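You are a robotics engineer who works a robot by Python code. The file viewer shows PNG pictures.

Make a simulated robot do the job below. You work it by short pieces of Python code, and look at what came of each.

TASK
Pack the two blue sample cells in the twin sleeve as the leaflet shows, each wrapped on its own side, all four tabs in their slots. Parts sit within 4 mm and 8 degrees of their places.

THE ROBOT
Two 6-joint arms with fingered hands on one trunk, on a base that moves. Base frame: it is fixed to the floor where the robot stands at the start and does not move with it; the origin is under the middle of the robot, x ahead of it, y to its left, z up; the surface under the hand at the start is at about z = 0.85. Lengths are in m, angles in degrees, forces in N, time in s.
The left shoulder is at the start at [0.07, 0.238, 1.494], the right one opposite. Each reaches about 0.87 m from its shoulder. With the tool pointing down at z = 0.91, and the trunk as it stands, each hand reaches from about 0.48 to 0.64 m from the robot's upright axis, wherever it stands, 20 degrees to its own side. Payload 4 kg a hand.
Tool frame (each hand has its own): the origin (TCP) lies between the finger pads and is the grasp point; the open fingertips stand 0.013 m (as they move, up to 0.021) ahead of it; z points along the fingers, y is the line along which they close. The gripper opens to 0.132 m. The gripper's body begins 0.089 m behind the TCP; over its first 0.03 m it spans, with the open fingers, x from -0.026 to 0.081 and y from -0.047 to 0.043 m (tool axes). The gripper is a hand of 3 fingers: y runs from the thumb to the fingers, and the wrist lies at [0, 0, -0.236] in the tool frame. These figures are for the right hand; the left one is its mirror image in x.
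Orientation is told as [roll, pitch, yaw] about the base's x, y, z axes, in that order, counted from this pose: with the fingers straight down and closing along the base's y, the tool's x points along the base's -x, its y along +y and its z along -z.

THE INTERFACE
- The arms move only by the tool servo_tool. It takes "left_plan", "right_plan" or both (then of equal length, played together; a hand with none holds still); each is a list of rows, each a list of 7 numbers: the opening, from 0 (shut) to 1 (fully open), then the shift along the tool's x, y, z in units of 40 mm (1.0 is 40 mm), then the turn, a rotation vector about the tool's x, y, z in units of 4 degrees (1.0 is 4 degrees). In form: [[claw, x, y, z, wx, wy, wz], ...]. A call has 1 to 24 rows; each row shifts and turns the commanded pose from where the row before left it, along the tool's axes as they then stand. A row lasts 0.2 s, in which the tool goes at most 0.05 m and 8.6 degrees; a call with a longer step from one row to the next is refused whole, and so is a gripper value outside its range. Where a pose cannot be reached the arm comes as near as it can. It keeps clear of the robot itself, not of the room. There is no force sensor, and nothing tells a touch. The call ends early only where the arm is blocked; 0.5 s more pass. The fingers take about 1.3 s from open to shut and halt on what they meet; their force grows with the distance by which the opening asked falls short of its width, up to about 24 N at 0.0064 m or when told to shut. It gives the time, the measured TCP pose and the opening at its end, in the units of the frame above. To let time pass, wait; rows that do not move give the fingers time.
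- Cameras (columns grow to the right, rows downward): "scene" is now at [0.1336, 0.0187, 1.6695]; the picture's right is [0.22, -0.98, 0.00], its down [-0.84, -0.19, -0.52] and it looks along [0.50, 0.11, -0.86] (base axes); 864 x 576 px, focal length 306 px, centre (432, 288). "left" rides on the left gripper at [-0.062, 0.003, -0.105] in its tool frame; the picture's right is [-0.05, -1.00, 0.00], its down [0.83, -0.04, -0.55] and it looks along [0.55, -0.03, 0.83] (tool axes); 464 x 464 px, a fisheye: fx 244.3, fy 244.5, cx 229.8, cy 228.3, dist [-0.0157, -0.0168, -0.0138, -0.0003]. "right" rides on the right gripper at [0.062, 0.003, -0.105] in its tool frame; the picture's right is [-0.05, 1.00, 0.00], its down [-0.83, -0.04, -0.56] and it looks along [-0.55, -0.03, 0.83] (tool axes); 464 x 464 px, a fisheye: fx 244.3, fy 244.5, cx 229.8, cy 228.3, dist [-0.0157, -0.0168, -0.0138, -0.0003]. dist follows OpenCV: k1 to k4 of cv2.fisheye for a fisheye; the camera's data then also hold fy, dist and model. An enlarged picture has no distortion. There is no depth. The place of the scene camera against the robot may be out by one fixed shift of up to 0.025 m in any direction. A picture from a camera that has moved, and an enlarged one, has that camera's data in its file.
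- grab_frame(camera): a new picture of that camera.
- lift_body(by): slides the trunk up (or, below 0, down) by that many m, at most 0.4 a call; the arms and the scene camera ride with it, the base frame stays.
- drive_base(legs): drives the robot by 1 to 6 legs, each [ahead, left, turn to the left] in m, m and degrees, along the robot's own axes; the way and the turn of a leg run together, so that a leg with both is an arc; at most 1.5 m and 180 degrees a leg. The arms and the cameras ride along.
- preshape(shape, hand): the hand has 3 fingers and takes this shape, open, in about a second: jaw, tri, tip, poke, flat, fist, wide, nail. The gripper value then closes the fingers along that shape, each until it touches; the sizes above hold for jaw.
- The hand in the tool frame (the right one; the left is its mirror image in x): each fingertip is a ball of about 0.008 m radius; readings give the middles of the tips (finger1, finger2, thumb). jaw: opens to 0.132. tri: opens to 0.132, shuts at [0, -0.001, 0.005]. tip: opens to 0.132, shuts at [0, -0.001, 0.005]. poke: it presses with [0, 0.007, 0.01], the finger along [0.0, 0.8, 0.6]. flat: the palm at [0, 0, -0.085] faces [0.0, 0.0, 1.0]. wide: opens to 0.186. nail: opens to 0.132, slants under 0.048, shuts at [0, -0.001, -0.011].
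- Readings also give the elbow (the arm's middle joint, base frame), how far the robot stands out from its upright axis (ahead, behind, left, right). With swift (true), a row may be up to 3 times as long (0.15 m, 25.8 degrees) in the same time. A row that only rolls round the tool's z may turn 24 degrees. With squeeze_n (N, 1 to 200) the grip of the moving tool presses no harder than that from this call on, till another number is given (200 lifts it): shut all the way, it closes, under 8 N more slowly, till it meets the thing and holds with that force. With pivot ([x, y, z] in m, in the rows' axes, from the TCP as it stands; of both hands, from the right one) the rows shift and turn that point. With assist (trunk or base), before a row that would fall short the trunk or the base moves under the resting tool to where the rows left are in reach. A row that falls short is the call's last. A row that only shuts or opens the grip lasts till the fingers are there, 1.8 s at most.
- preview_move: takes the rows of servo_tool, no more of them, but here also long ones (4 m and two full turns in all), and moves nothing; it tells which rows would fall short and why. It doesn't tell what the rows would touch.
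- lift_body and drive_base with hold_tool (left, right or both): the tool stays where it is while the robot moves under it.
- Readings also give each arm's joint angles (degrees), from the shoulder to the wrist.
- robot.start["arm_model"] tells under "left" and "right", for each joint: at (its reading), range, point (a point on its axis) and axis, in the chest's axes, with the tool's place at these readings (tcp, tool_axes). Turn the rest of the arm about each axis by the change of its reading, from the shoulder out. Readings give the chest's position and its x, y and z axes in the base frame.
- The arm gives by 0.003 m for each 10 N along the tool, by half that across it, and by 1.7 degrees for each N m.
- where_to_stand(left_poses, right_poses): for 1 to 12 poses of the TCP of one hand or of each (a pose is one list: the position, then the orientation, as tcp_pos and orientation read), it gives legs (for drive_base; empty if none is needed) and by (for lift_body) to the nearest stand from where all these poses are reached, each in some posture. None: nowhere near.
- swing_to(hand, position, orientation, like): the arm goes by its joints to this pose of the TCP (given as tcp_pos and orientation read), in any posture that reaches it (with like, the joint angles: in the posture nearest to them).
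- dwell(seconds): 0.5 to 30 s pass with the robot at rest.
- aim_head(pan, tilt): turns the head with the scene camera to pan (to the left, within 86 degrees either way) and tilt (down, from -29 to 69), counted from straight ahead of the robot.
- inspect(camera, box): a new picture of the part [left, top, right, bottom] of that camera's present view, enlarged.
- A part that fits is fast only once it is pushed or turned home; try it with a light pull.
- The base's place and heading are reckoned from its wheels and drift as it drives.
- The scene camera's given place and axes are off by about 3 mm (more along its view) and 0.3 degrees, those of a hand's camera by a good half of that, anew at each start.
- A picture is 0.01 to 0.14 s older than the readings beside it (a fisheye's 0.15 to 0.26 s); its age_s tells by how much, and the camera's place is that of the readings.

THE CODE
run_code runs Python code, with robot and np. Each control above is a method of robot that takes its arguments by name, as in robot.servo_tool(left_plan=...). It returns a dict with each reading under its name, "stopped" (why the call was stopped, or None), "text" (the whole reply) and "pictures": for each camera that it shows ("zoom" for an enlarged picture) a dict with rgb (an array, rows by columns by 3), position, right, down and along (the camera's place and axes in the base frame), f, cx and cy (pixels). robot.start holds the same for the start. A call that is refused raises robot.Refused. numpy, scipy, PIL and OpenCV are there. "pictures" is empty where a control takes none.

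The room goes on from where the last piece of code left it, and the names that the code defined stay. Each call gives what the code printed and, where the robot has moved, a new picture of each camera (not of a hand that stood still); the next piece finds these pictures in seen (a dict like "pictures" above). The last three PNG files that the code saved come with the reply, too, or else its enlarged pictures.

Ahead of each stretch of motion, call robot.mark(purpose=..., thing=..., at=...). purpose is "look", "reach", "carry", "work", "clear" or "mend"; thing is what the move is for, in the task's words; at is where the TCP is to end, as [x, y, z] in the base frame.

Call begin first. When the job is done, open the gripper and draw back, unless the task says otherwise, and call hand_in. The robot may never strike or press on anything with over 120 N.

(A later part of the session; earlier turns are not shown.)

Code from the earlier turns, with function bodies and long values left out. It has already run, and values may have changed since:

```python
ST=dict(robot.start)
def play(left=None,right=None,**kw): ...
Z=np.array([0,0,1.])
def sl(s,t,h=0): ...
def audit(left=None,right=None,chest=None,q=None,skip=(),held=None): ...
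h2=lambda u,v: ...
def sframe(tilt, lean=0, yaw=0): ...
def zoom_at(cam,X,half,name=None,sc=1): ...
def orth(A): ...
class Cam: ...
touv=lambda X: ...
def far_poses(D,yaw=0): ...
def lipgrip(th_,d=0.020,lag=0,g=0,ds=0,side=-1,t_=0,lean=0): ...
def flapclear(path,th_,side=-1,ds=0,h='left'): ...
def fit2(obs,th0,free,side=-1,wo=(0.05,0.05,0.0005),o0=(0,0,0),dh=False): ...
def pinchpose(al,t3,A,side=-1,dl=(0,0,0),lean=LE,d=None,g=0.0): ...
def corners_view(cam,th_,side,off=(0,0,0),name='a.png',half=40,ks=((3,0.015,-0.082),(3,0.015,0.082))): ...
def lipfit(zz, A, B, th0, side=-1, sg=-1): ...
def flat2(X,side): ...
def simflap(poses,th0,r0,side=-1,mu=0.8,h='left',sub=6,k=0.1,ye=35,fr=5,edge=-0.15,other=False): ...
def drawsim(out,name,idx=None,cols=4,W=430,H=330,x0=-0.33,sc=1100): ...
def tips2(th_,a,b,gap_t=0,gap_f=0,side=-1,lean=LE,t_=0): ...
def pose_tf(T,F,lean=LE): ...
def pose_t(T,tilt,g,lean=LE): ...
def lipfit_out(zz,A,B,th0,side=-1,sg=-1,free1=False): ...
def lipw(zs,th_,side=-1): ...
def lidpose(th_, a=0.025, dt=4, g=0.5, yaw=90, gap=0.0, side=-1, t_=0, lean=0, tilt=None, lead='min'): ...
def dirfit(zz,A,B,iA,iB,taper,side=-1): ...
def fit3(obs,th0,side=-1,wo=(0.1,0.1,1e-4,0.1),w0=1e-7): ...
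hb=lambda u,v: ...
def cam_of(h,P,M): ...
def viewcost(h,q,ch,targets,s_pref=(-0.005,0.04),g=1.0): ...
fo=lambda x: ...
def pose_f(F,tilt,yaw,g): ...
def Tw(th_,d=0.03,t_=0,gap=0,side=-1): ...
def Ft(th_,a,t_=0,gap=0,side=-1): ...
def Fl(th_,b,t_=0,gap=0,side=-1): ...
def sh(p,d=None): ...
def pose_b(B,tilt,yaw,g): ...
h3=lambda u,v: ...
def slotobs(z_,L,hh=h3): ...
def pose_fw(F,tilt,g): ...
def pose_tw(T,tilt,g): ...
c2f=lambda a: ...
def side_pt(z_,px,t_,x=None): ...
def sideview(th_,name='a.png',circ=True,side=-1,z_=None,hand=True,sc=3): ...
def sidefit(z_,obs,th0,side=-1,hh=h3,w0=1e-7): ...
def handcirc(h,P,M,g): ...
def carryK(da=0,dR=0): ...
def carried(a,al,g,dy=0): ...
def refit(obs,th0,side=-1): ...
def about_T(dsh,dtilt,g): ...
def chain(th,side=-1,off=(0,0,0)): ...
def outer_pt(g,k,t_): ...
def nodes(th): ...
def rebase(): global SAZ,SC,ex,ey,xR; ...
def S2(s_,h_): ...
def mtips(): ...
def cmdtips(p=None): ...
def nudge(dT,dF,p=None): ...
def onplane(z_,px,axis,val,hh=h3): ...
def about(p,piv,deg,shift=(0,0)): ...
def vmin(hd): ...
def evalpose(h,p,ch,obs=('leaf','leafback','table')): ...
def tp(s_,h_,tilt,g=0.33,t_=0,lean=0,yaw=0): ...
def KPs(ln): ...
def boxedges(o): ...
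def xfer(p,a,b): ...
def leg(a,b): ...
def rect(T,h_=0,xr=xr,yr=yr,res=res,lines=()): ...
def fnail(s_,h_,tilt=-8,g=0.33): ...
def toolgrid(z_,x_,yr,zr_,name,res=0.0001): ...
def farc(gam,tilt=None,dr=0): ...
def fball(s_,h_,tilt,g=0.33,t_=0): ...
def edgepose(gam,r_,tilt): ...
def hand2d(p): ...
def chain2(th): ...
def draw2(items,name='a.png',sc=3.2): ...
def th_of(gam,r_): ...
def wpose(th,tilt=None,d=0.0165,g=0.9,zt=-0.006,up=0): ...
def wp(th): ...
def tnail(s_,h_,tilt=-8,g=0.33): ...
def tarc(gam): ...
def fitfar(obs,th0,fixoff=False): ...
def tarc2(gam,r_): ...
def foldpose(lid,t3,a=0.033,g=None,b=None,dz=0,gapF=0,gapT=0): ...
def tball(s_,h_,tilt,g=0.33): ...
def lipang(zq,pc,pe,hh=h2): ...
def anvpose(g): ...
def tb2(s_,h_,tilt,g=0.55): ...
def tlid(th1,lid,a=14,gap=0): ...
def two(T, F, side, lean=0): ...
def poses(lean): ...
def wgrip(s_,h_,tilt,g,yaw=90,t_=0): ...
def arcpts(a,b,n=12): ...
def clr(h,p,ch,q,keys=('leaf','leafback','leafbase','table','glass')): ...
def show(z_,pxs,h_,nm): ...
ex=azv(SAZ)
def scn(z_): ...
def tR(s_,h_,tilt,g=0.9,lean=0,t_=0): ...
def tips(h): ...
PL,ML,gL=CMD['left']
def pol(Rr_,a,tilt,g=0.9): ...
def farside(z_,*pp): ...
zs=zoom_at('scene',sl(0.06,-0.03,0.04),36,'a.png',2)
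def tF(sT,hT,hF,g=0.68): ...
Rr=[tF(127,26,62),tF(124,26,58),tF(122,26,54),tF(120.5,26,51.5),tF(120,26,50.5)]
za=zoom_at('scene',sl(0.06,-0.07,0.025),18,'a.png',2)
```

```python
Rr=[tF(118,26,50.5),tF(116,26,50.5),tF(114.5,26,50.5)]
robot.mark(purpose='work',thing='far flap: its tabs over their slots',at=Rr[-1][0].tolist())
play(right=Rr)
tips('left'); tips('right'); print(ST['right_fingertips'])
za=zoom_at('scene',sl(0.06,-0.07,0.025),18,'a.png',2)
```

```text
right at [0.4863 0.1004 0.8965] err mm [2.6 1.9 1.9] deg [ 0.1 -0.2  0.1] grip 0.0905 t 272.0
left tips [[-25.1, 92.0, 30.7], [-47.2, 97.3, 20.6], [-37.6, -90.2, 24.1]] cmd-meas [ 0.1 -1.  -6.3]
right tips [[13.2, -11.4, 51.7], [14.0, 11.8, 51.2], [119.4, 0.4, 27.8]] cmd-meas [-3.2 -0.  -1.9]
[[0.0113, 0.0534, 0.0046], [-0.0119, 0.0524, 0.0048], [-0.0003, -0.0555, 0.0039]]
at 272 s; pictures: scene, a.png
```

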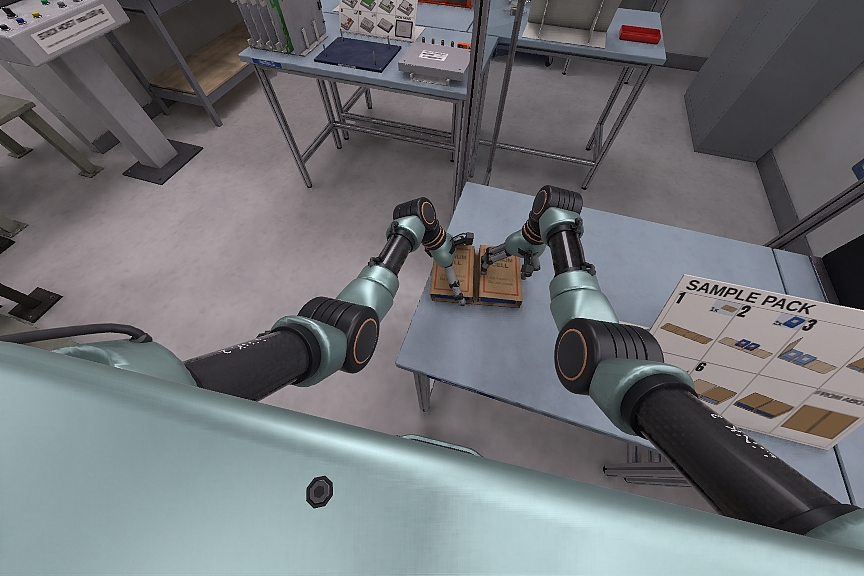

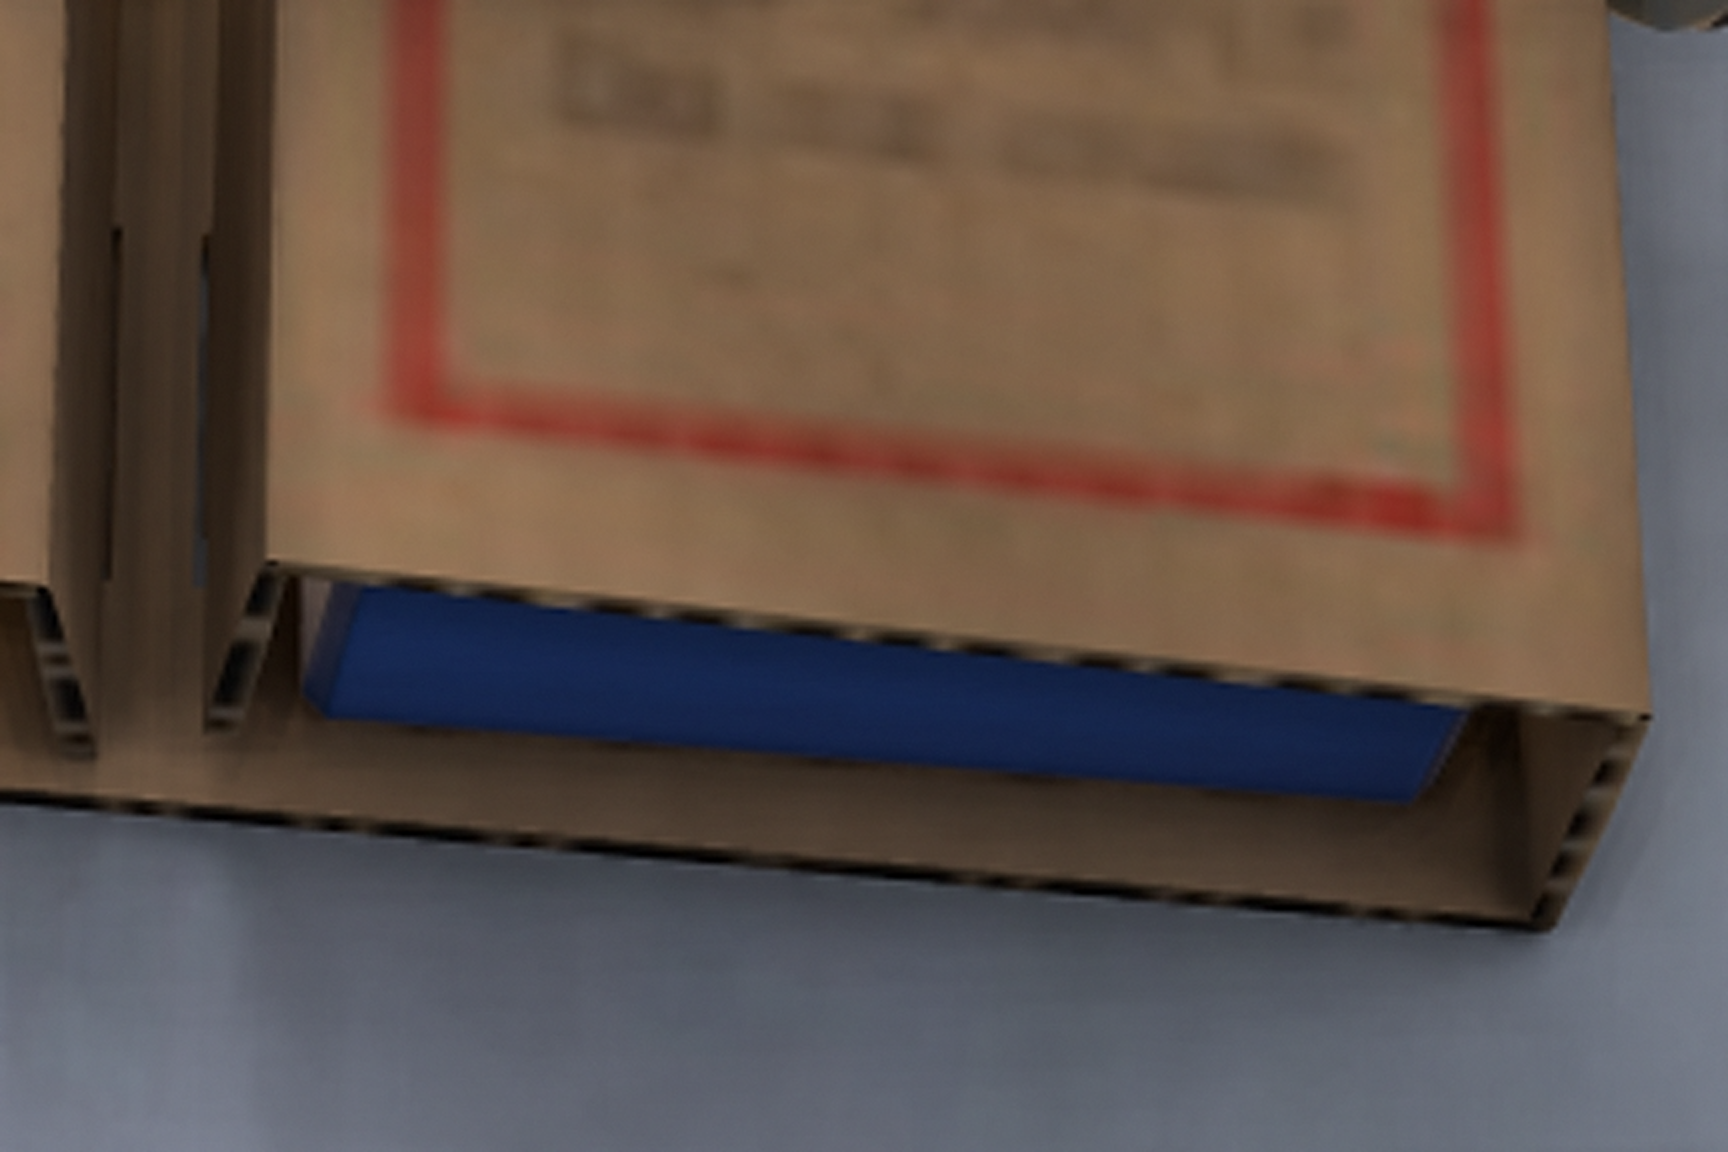

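```python
Rr=[tF(114.5,26,48),tF(114.8,25.8,45.5),tF(115,25.5,43),tF(115,25,40.5),tF(115,25,40.5)]
robot.mark(purpose='work',thing='far flap: press its tabs into their slots',at=Rr[-1][0].tolist())
play(right=Rr)
tips('left'); tips('right'); print(ST['right_fingertips'])
za=zoom_at('scene',sl(0.06,-0.07,0.025),18,'a.png',2)
zb=zoom_at('scene',sl(0.0,0.0,0.01),24,'b.png',2)
```

```text
right at [0.4863 0.0997 0.8929] err mm [3.2 1.7 3.8] deg [-0.3  0.1  0.5] grip 0.0887 t 273.6
left tips [[-25.1, 91.7, 31.0], [-47.9, 98.0, 21.1], [-37.4, -90.5, 24.0]] cmd-meas [ 0.1 -0.7 -6.4]
right tips [[12.4, -12.3, 44.0], [13.2, 10.9, 43.6], [118.9, 0.1, 28.3]] cmd-meas [-3.5  0.5 -3.8]
[[0.0113, 0.0534, 0.0046], [-0.0119, 0.0524, 0.0048], [-0.0002, -0.0543, 0.0042]]
at 274 s; pictures: scene, right, a.png, b.png
```

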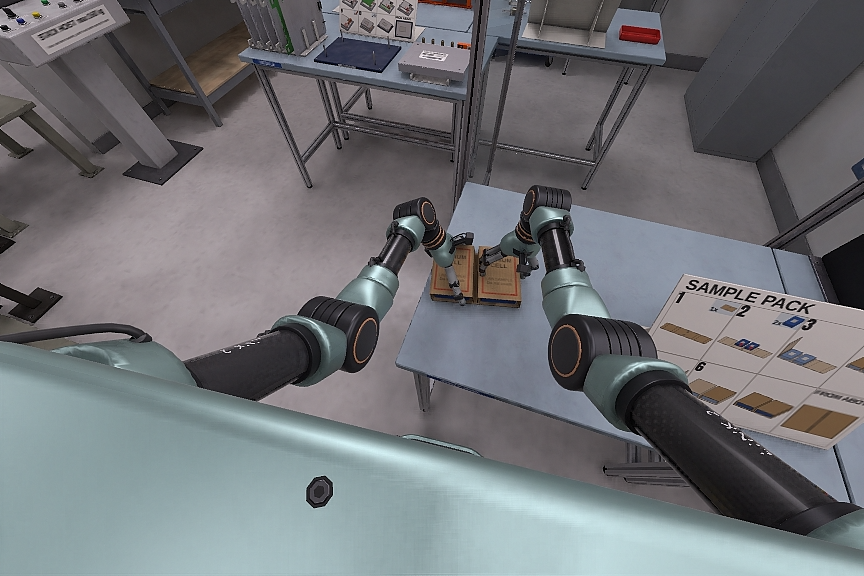

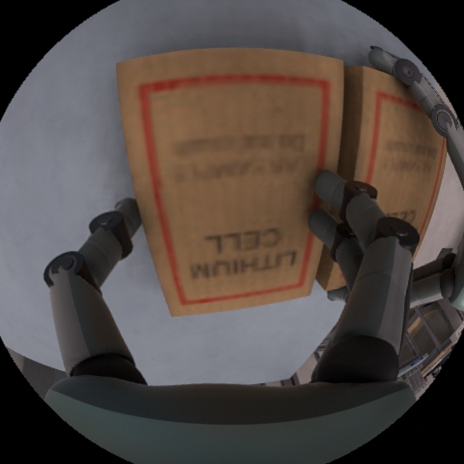

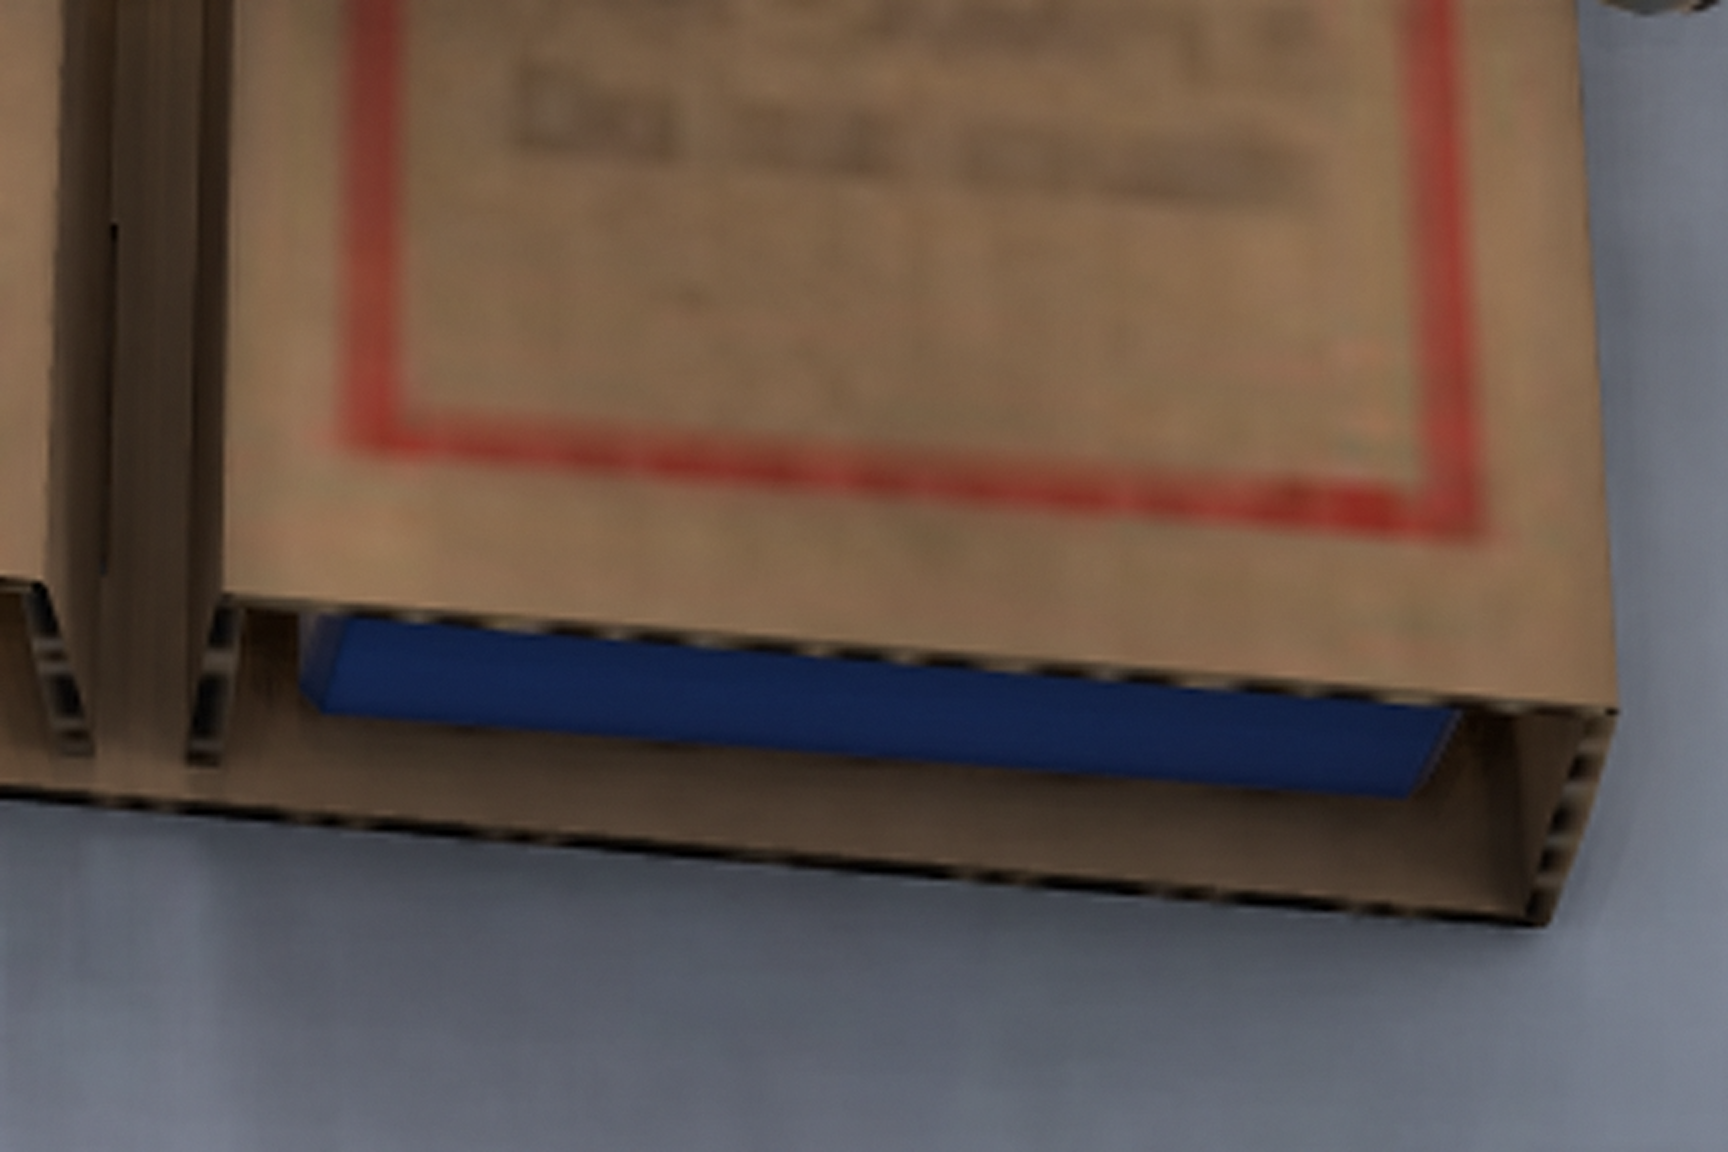

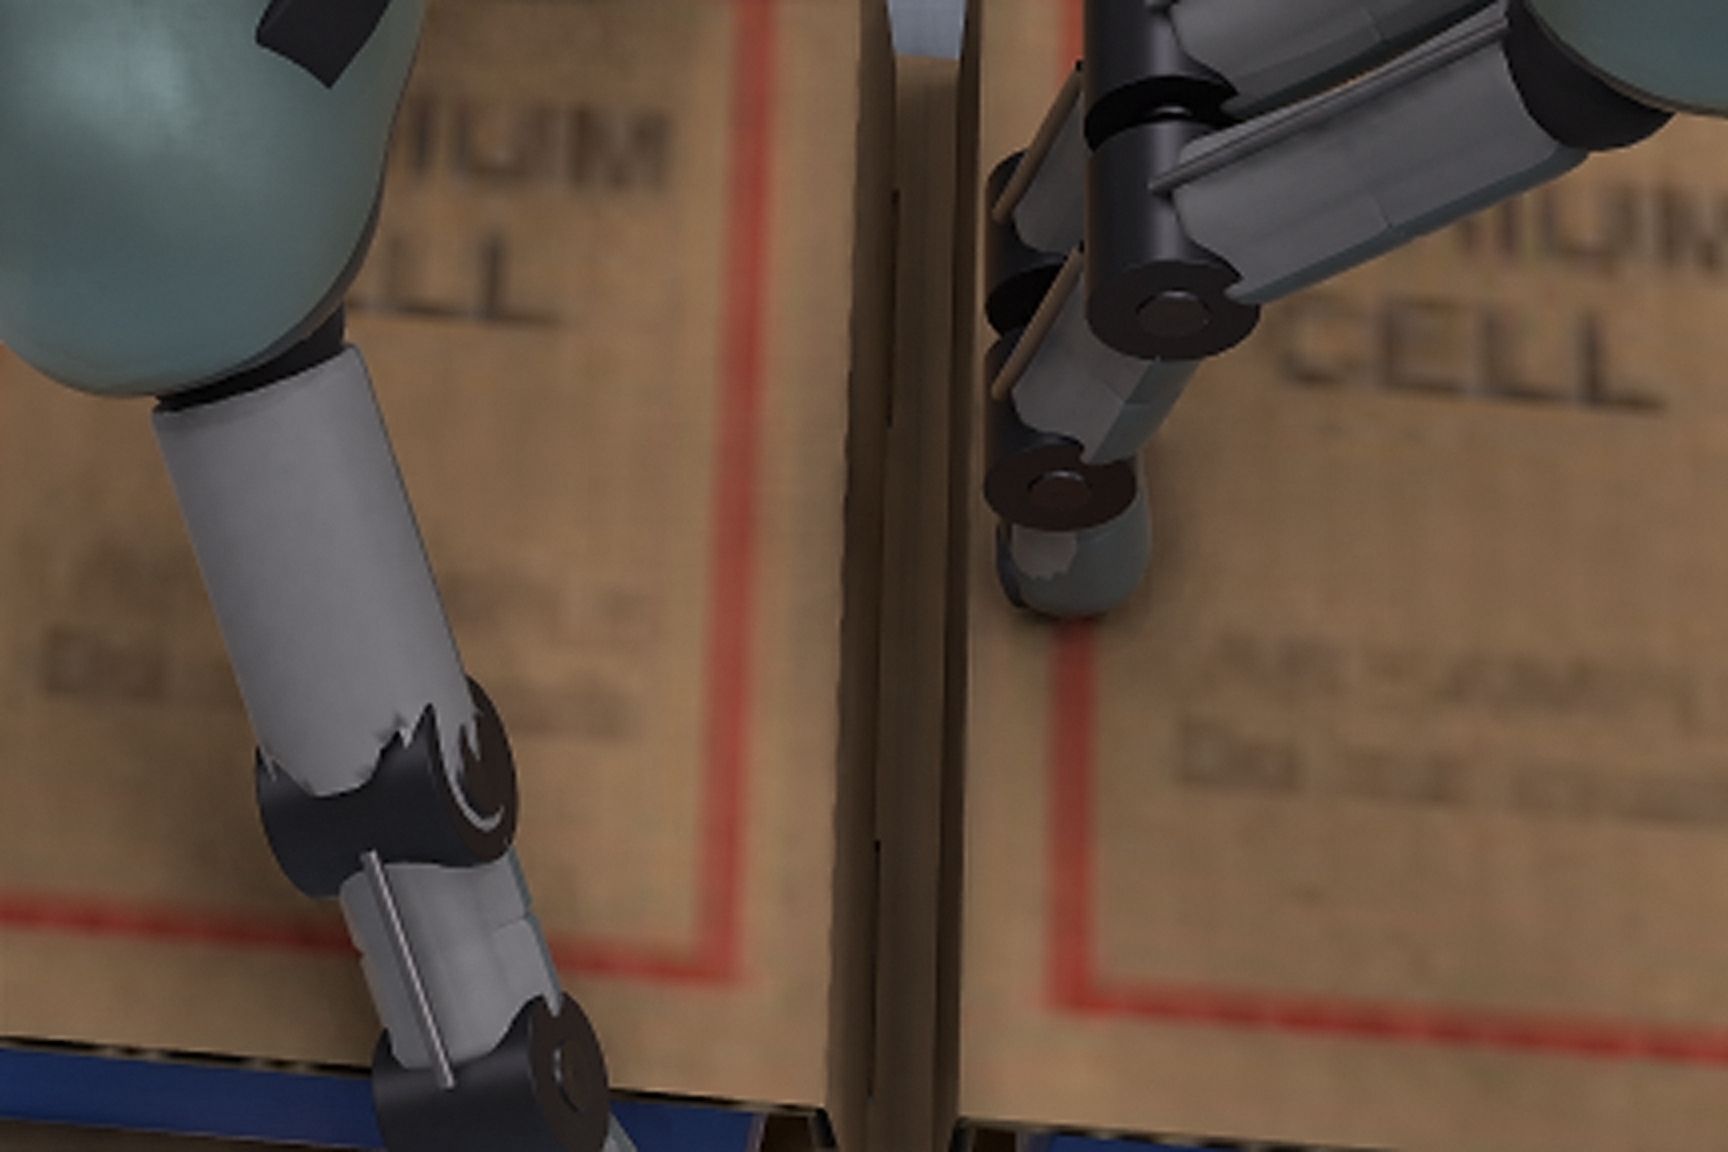

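```python
def P3(z_,lst): return [onplane(scn(z_),p,'t',tt,h2)[[0,2]].tolist() for p,tt in lst]
print(P3(za,[((1546,927),-0.082),((1618,711),-0.082),((222,598),-0.082),((187,766),-0.0795),((220,768),-0.0795),((60,755),-0.0795),((94,758),-0.0795),((45,585),-0.082)]))
print([onplane(scn(za),p,'h',0,h2).tolist() for p in [(118,224),(107,575),(300,697),(1432,778)]])
zl=Cam('left').at(sl(0.0,0.045,0.0),35,'a.png',2)
zl2=Cam('left').at(sl(0.0,-0.045,0.0),35,'b.png',2)
```

```text
[[113.3, -3.6], [110.3, 32.3], [1.9, 32.2], [3.1, 0.1], [5.8, 0.2], [-7.2, 0.2], [-4.4, 0.1], [-11.9, 31.9]]
[[-3.6, -28.1, 0.0], [-3.8, -62.2, 0.0], [12.2, -72.2, 0.0], [103.9, -71.1, 0.0]]
at 274 s; pictures: a.png, b.png
```

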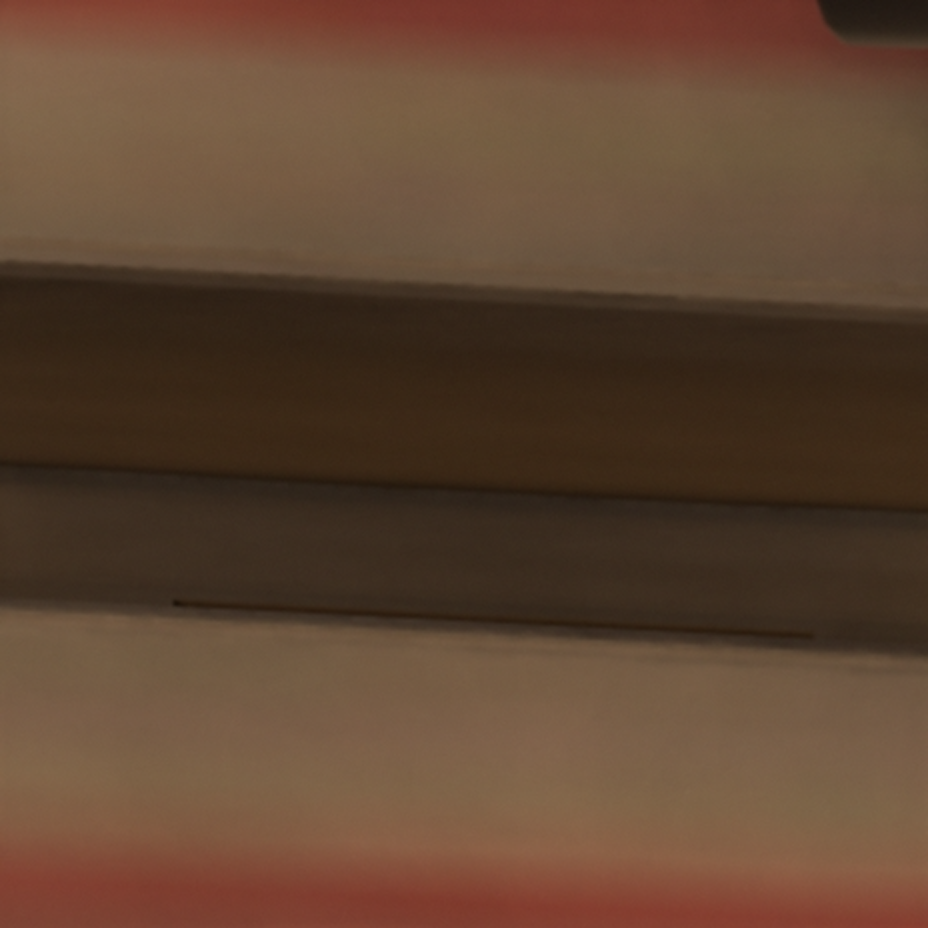

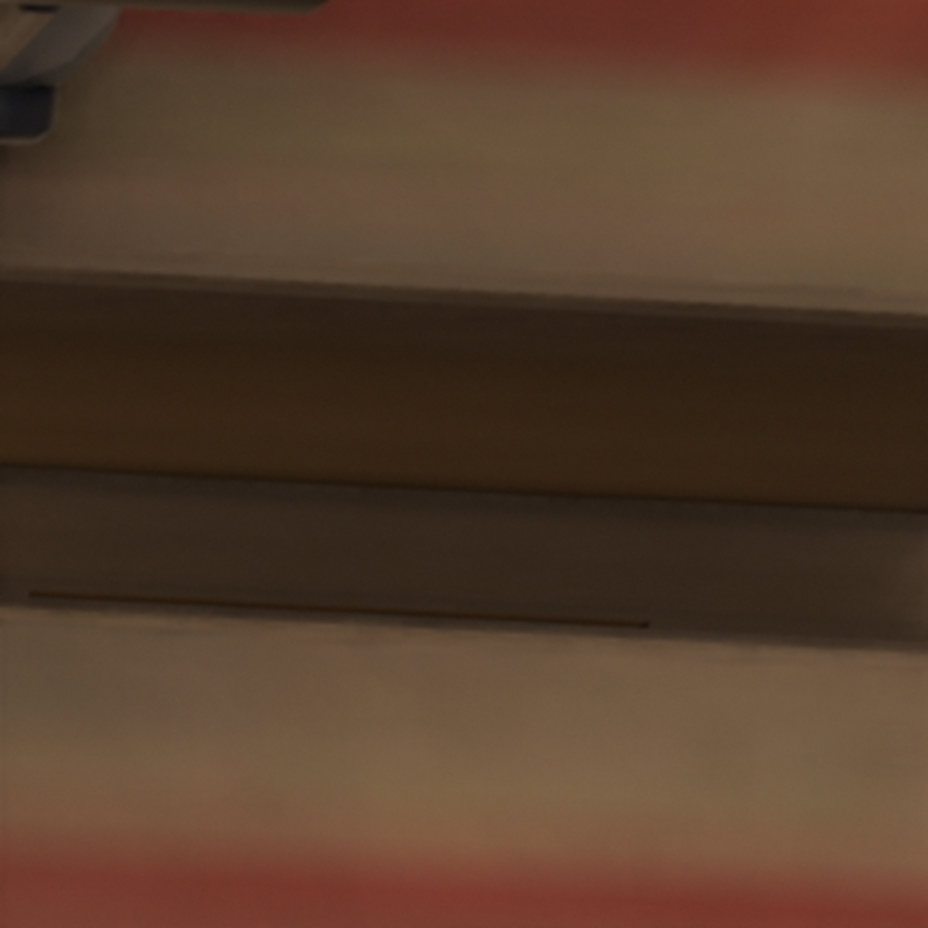

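```python
Rr=[tF(119,25.5,42),tF(123,26.5,47),tF(127,29,55)]
robot.mark(purpose='clear',thing='far flap',at=Rr[-1][0].tolist())
play(right=Rr)
tips('left'); tips('right')
za=zoom_at('scene',sl(0.06,-0.07,0.025),18,'a.png',2)
```

```text
right at [0.4956 0.1062 0.9004] err mm [1.6 0.2 2.1] deg [-0.2  0.   0. ] grip 0.0884 t 274.7
left tips [[-25.6, 92.1, 30.9], [-48.4, 98.3, 21.0], [-37.7, -90.1, 23.7]] cmd-meas [ 0.4 -1.1 -6.2]
right tips [[24.2, -12.1, 56.7], [25.1, 11.3, 55.6], [123.6, -1.3, 30.5]] cmd-meas [-1.4  0.8 -2.1]
at 275 s; pictures: scene, right, a.png
```

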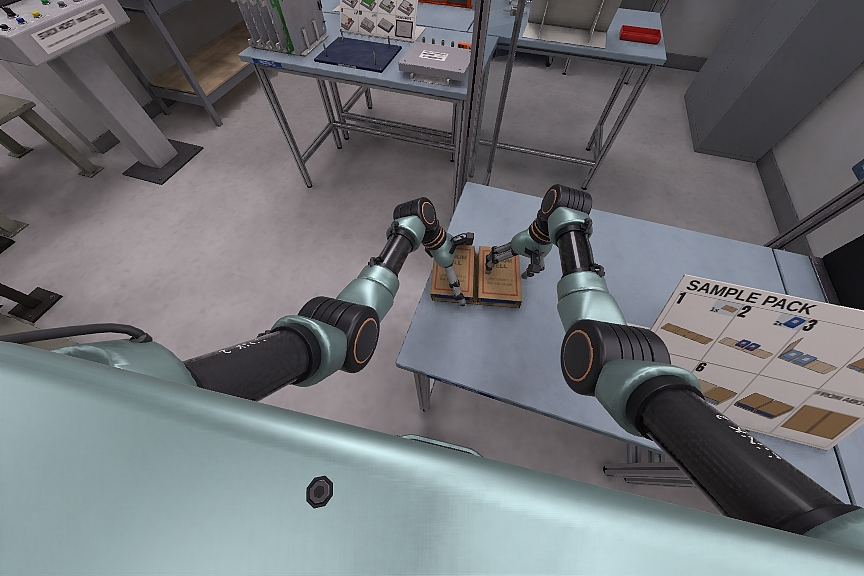

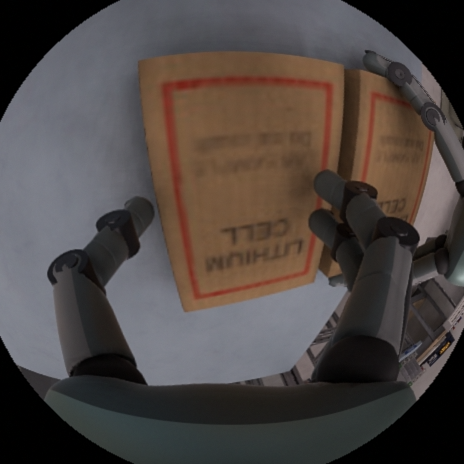

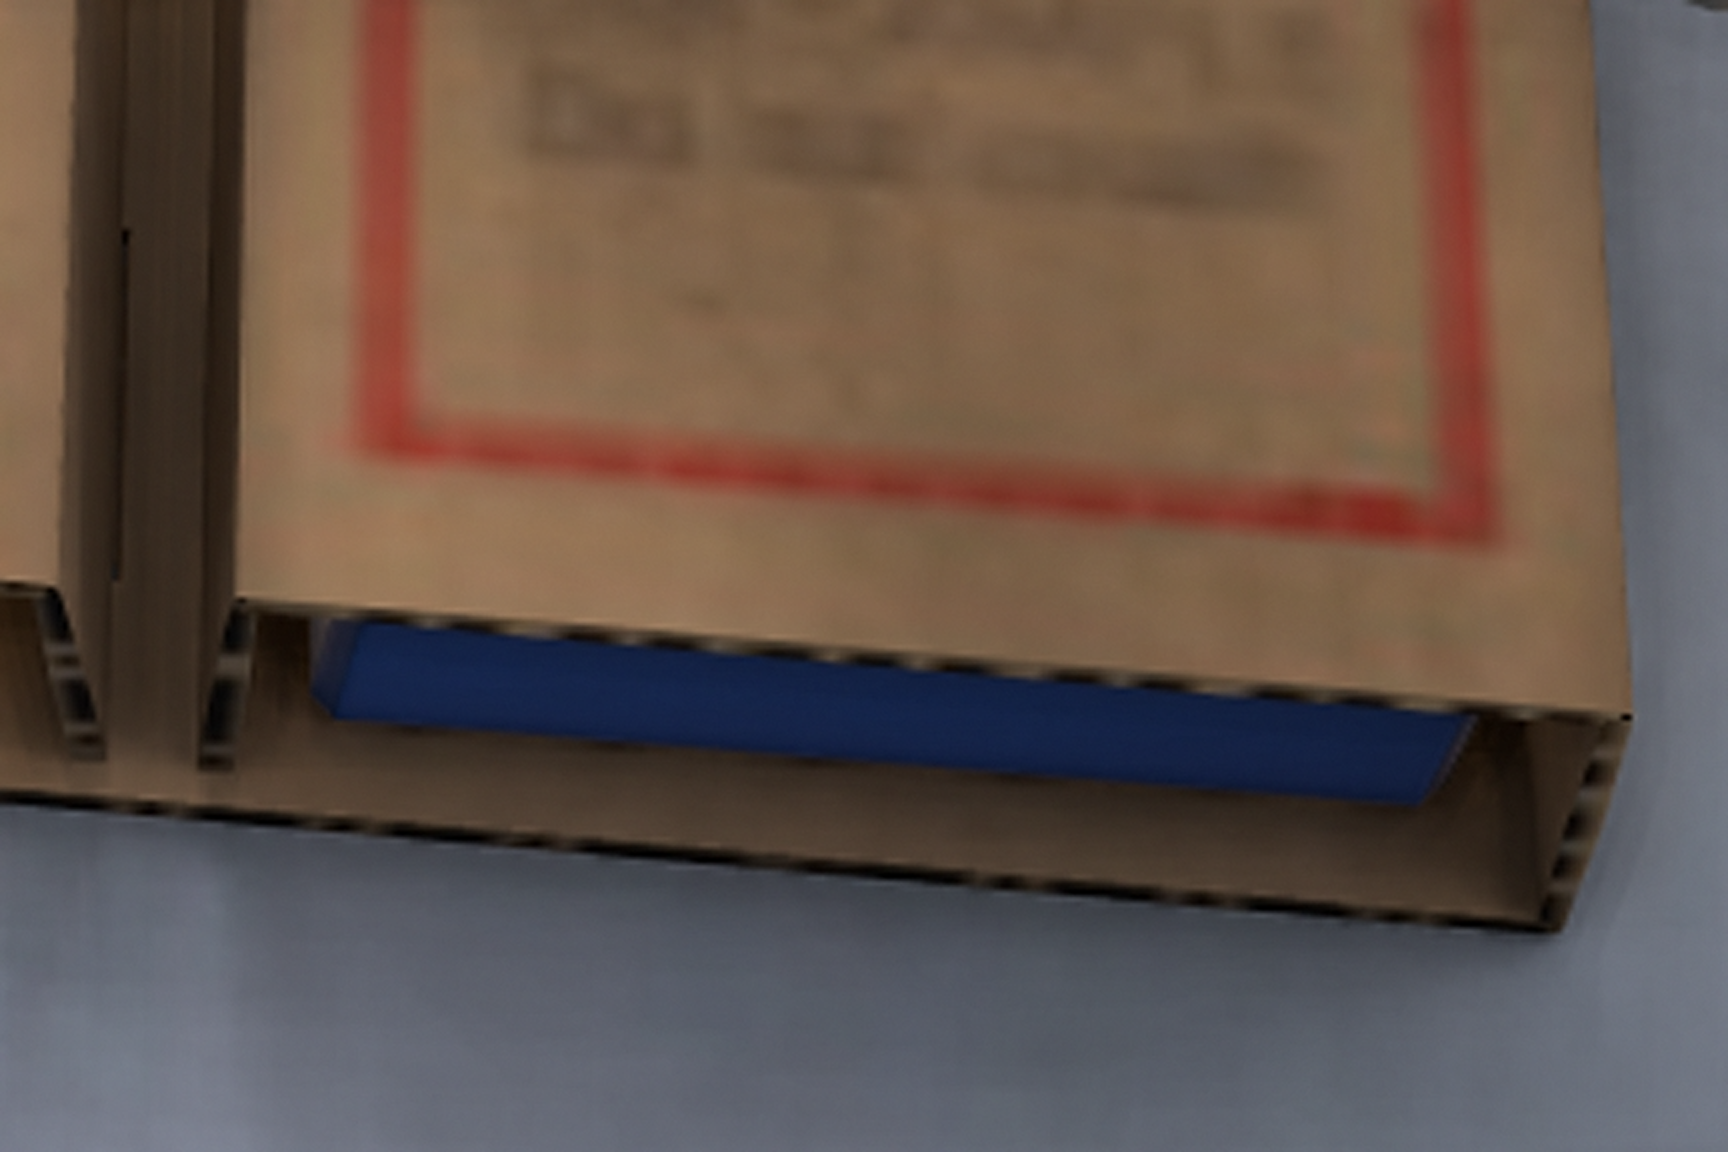

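```python
print(P3(za,[((1560,933),-0.082),((1632,716),-0.082),((235,600),-0.082),((199,769),-0.0795),((233,772),-0.0795)]),[onplane(scn(za),p,'h',0,h2).tolist() for p in [(130,229),(120,580)]])
def tF2(sF,hF,tilt,g=0.68):
    M=sframe(tilt,0,180); return (sl(sF/1000,0,hF/1000)-M@np.array([0,g*0.066+0.008,0.005]),M,g)
Rr=[tF2(23,48,-14),tF2(23,42,-14),tF2(23,38,-14),tF2(23,37,-14),tF2(23,37,-14),tF2(23,37,-14)]
L=[(PL+Z*d/1000,ML,gL) for d in (-7,-5,-3,-1,1,2.5)]
audit(left=L,right=Rr)
robot.mark(purpose='mend',thing='near flap: draw its tabs to set it square',at=L[-1][0].tolist())
play(left=L,right=Rr)
tips('left'); tips('right')
zb=zoom_at('scene',sl(-0.055,-0.07,0.025),18,'a.png',2)
```

```text
[[113.3, -3.4], [110.1, 32.6], [1.8, 32.8], [3.0, 0.5], [5.8, 0.5]] [[-3.6, -28.1, 0.0], [-3.7, -62.1, 0.0]]
left 6 rows; unreachable 0 margin 13.2 maxstep 1.0 end q [ 33.  -9.   0.  50.  24. -78.   7.]
  clear {'table': -0.001, 'glass': 0.32, 'leaf': 0.365, 'leafback': 0.407, 'leafbase': 0.36, 'cellN': -0.02, 'cellF': 0.027, 'flapF': 0.144, 'packN': -0.027}
right 6 rows; unreachable 0 margin 14.7 maxstep 2.0 end q [ 42. -10.   0.  41.   6. -83. -91.]
  clear {'table': 0.007, 'glass': 0.289, 'leaf': 0.126, 'leafback': 0.189, 'leafbase': 0.213, 'cellN': 0.031, 'cellF': 0.003, 'flapF': -0.022, 'packN': 0.021}
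  arm-arm 0.043 at row 0
left at [0.4048 0.044  0.878 ] err mm [-0.8  1.   1.7] deg [-0.1 -0.4 -0.1] grip 0.1673 t 276.4
right at [0.4942 0.1067 0.886 ] err mm [0.4 0.8 4.6] deg [-0.7  0.9  0.7] grip 0.0917 t 276.4
left tips [[-25.2, 91.8, 35.7], [-47.1, 95.8, 25.0], [-36.0, -86.6, 31.3]] cmd-meas [ 0.  -1.3 -1.7]
right tips [[22.2, -12.5, 42.7], [23.0, 12.1, 42.6], [127.1, 1.7, 15.4]] cmd-meas [-0.8 -0.4 -4.6]
at 276 s; pictures: scene, right, left, a.png
```

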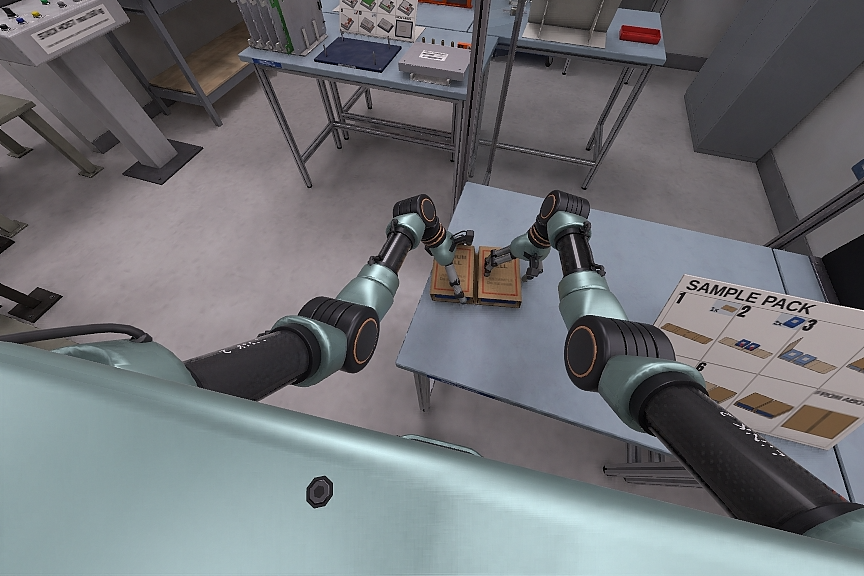

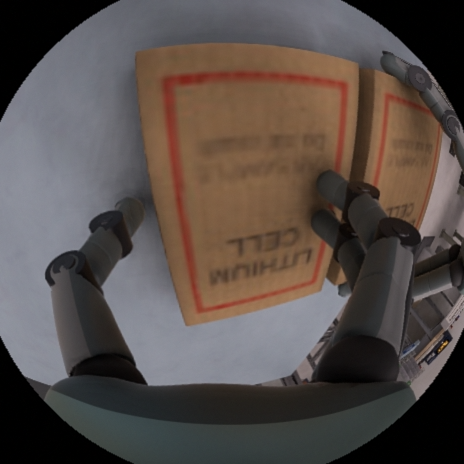

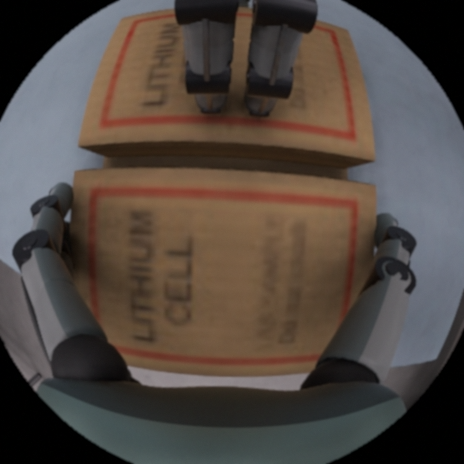

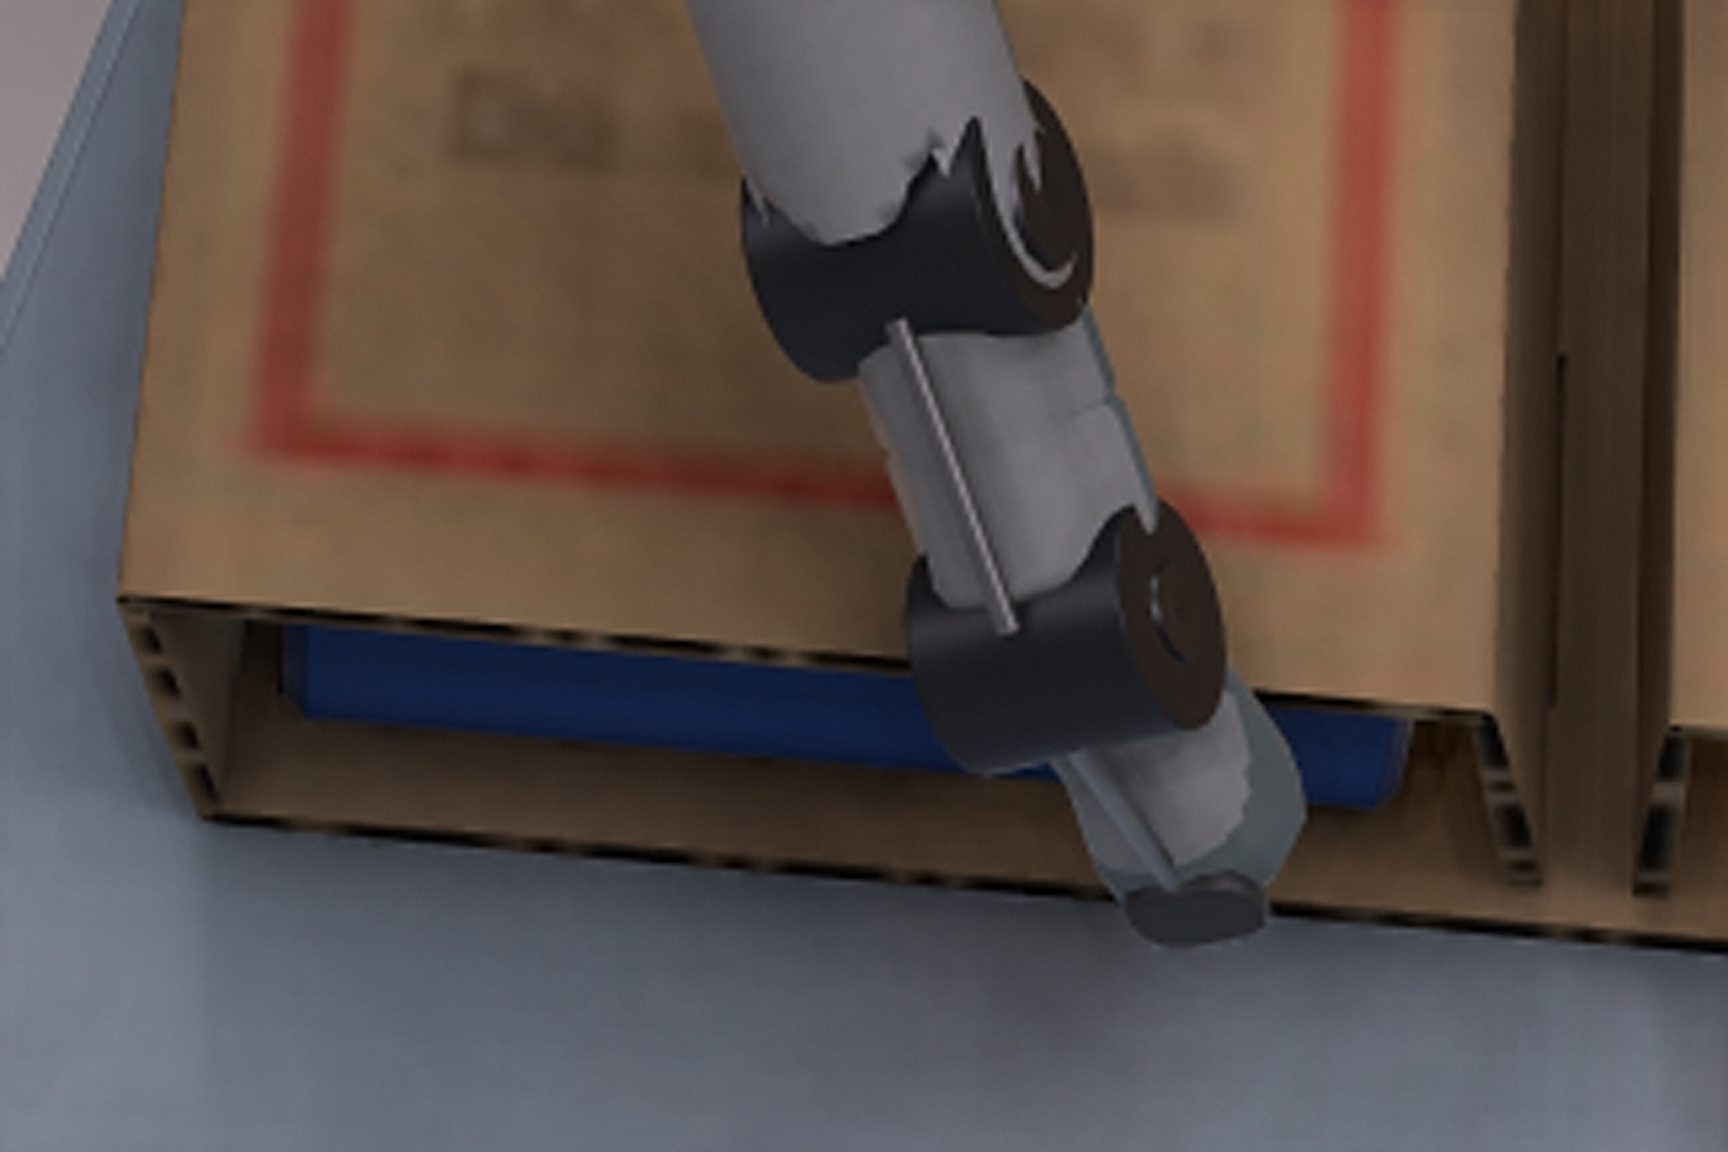

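```python
L=[(PL+Z*d/1000+ex*e/1000,ML,gL) for d,e in ((-2,0),(-6,1),(-8,4),(-8,7),(-8,10),(-8,12))]
robot.mark(purpose='mend',thing='near flap: push it square',at=L[-1][0].tolist())
play(left=L)
tips('left'); tips('right')
zb=zoom_at('scene',sl(-0.055,-0.07,0.025),18,'a.png',2)
```

```text
left at [0.4075 0.0483 0.8739] err mm [-7.7 -1.8  8.1] deg [0.6 0.5 0.5] grip 0.1672 t 278.1
left tips [[-20.2, 93.0, 32.7], [-42.9, 96.5, 22.1], [-31.1, -84.9, 26.1]] cmd-meas [ 7.3 -3.1 -8.1]
right tips [[23.8, -12.0, 42.7], [23.6, 11.3, 43.2], [126.2, 0.9, 16.0]] cmd-meas [ 0.2 -0.1 -5.1]
at 278 s; pictures: scene, left, a.png
```

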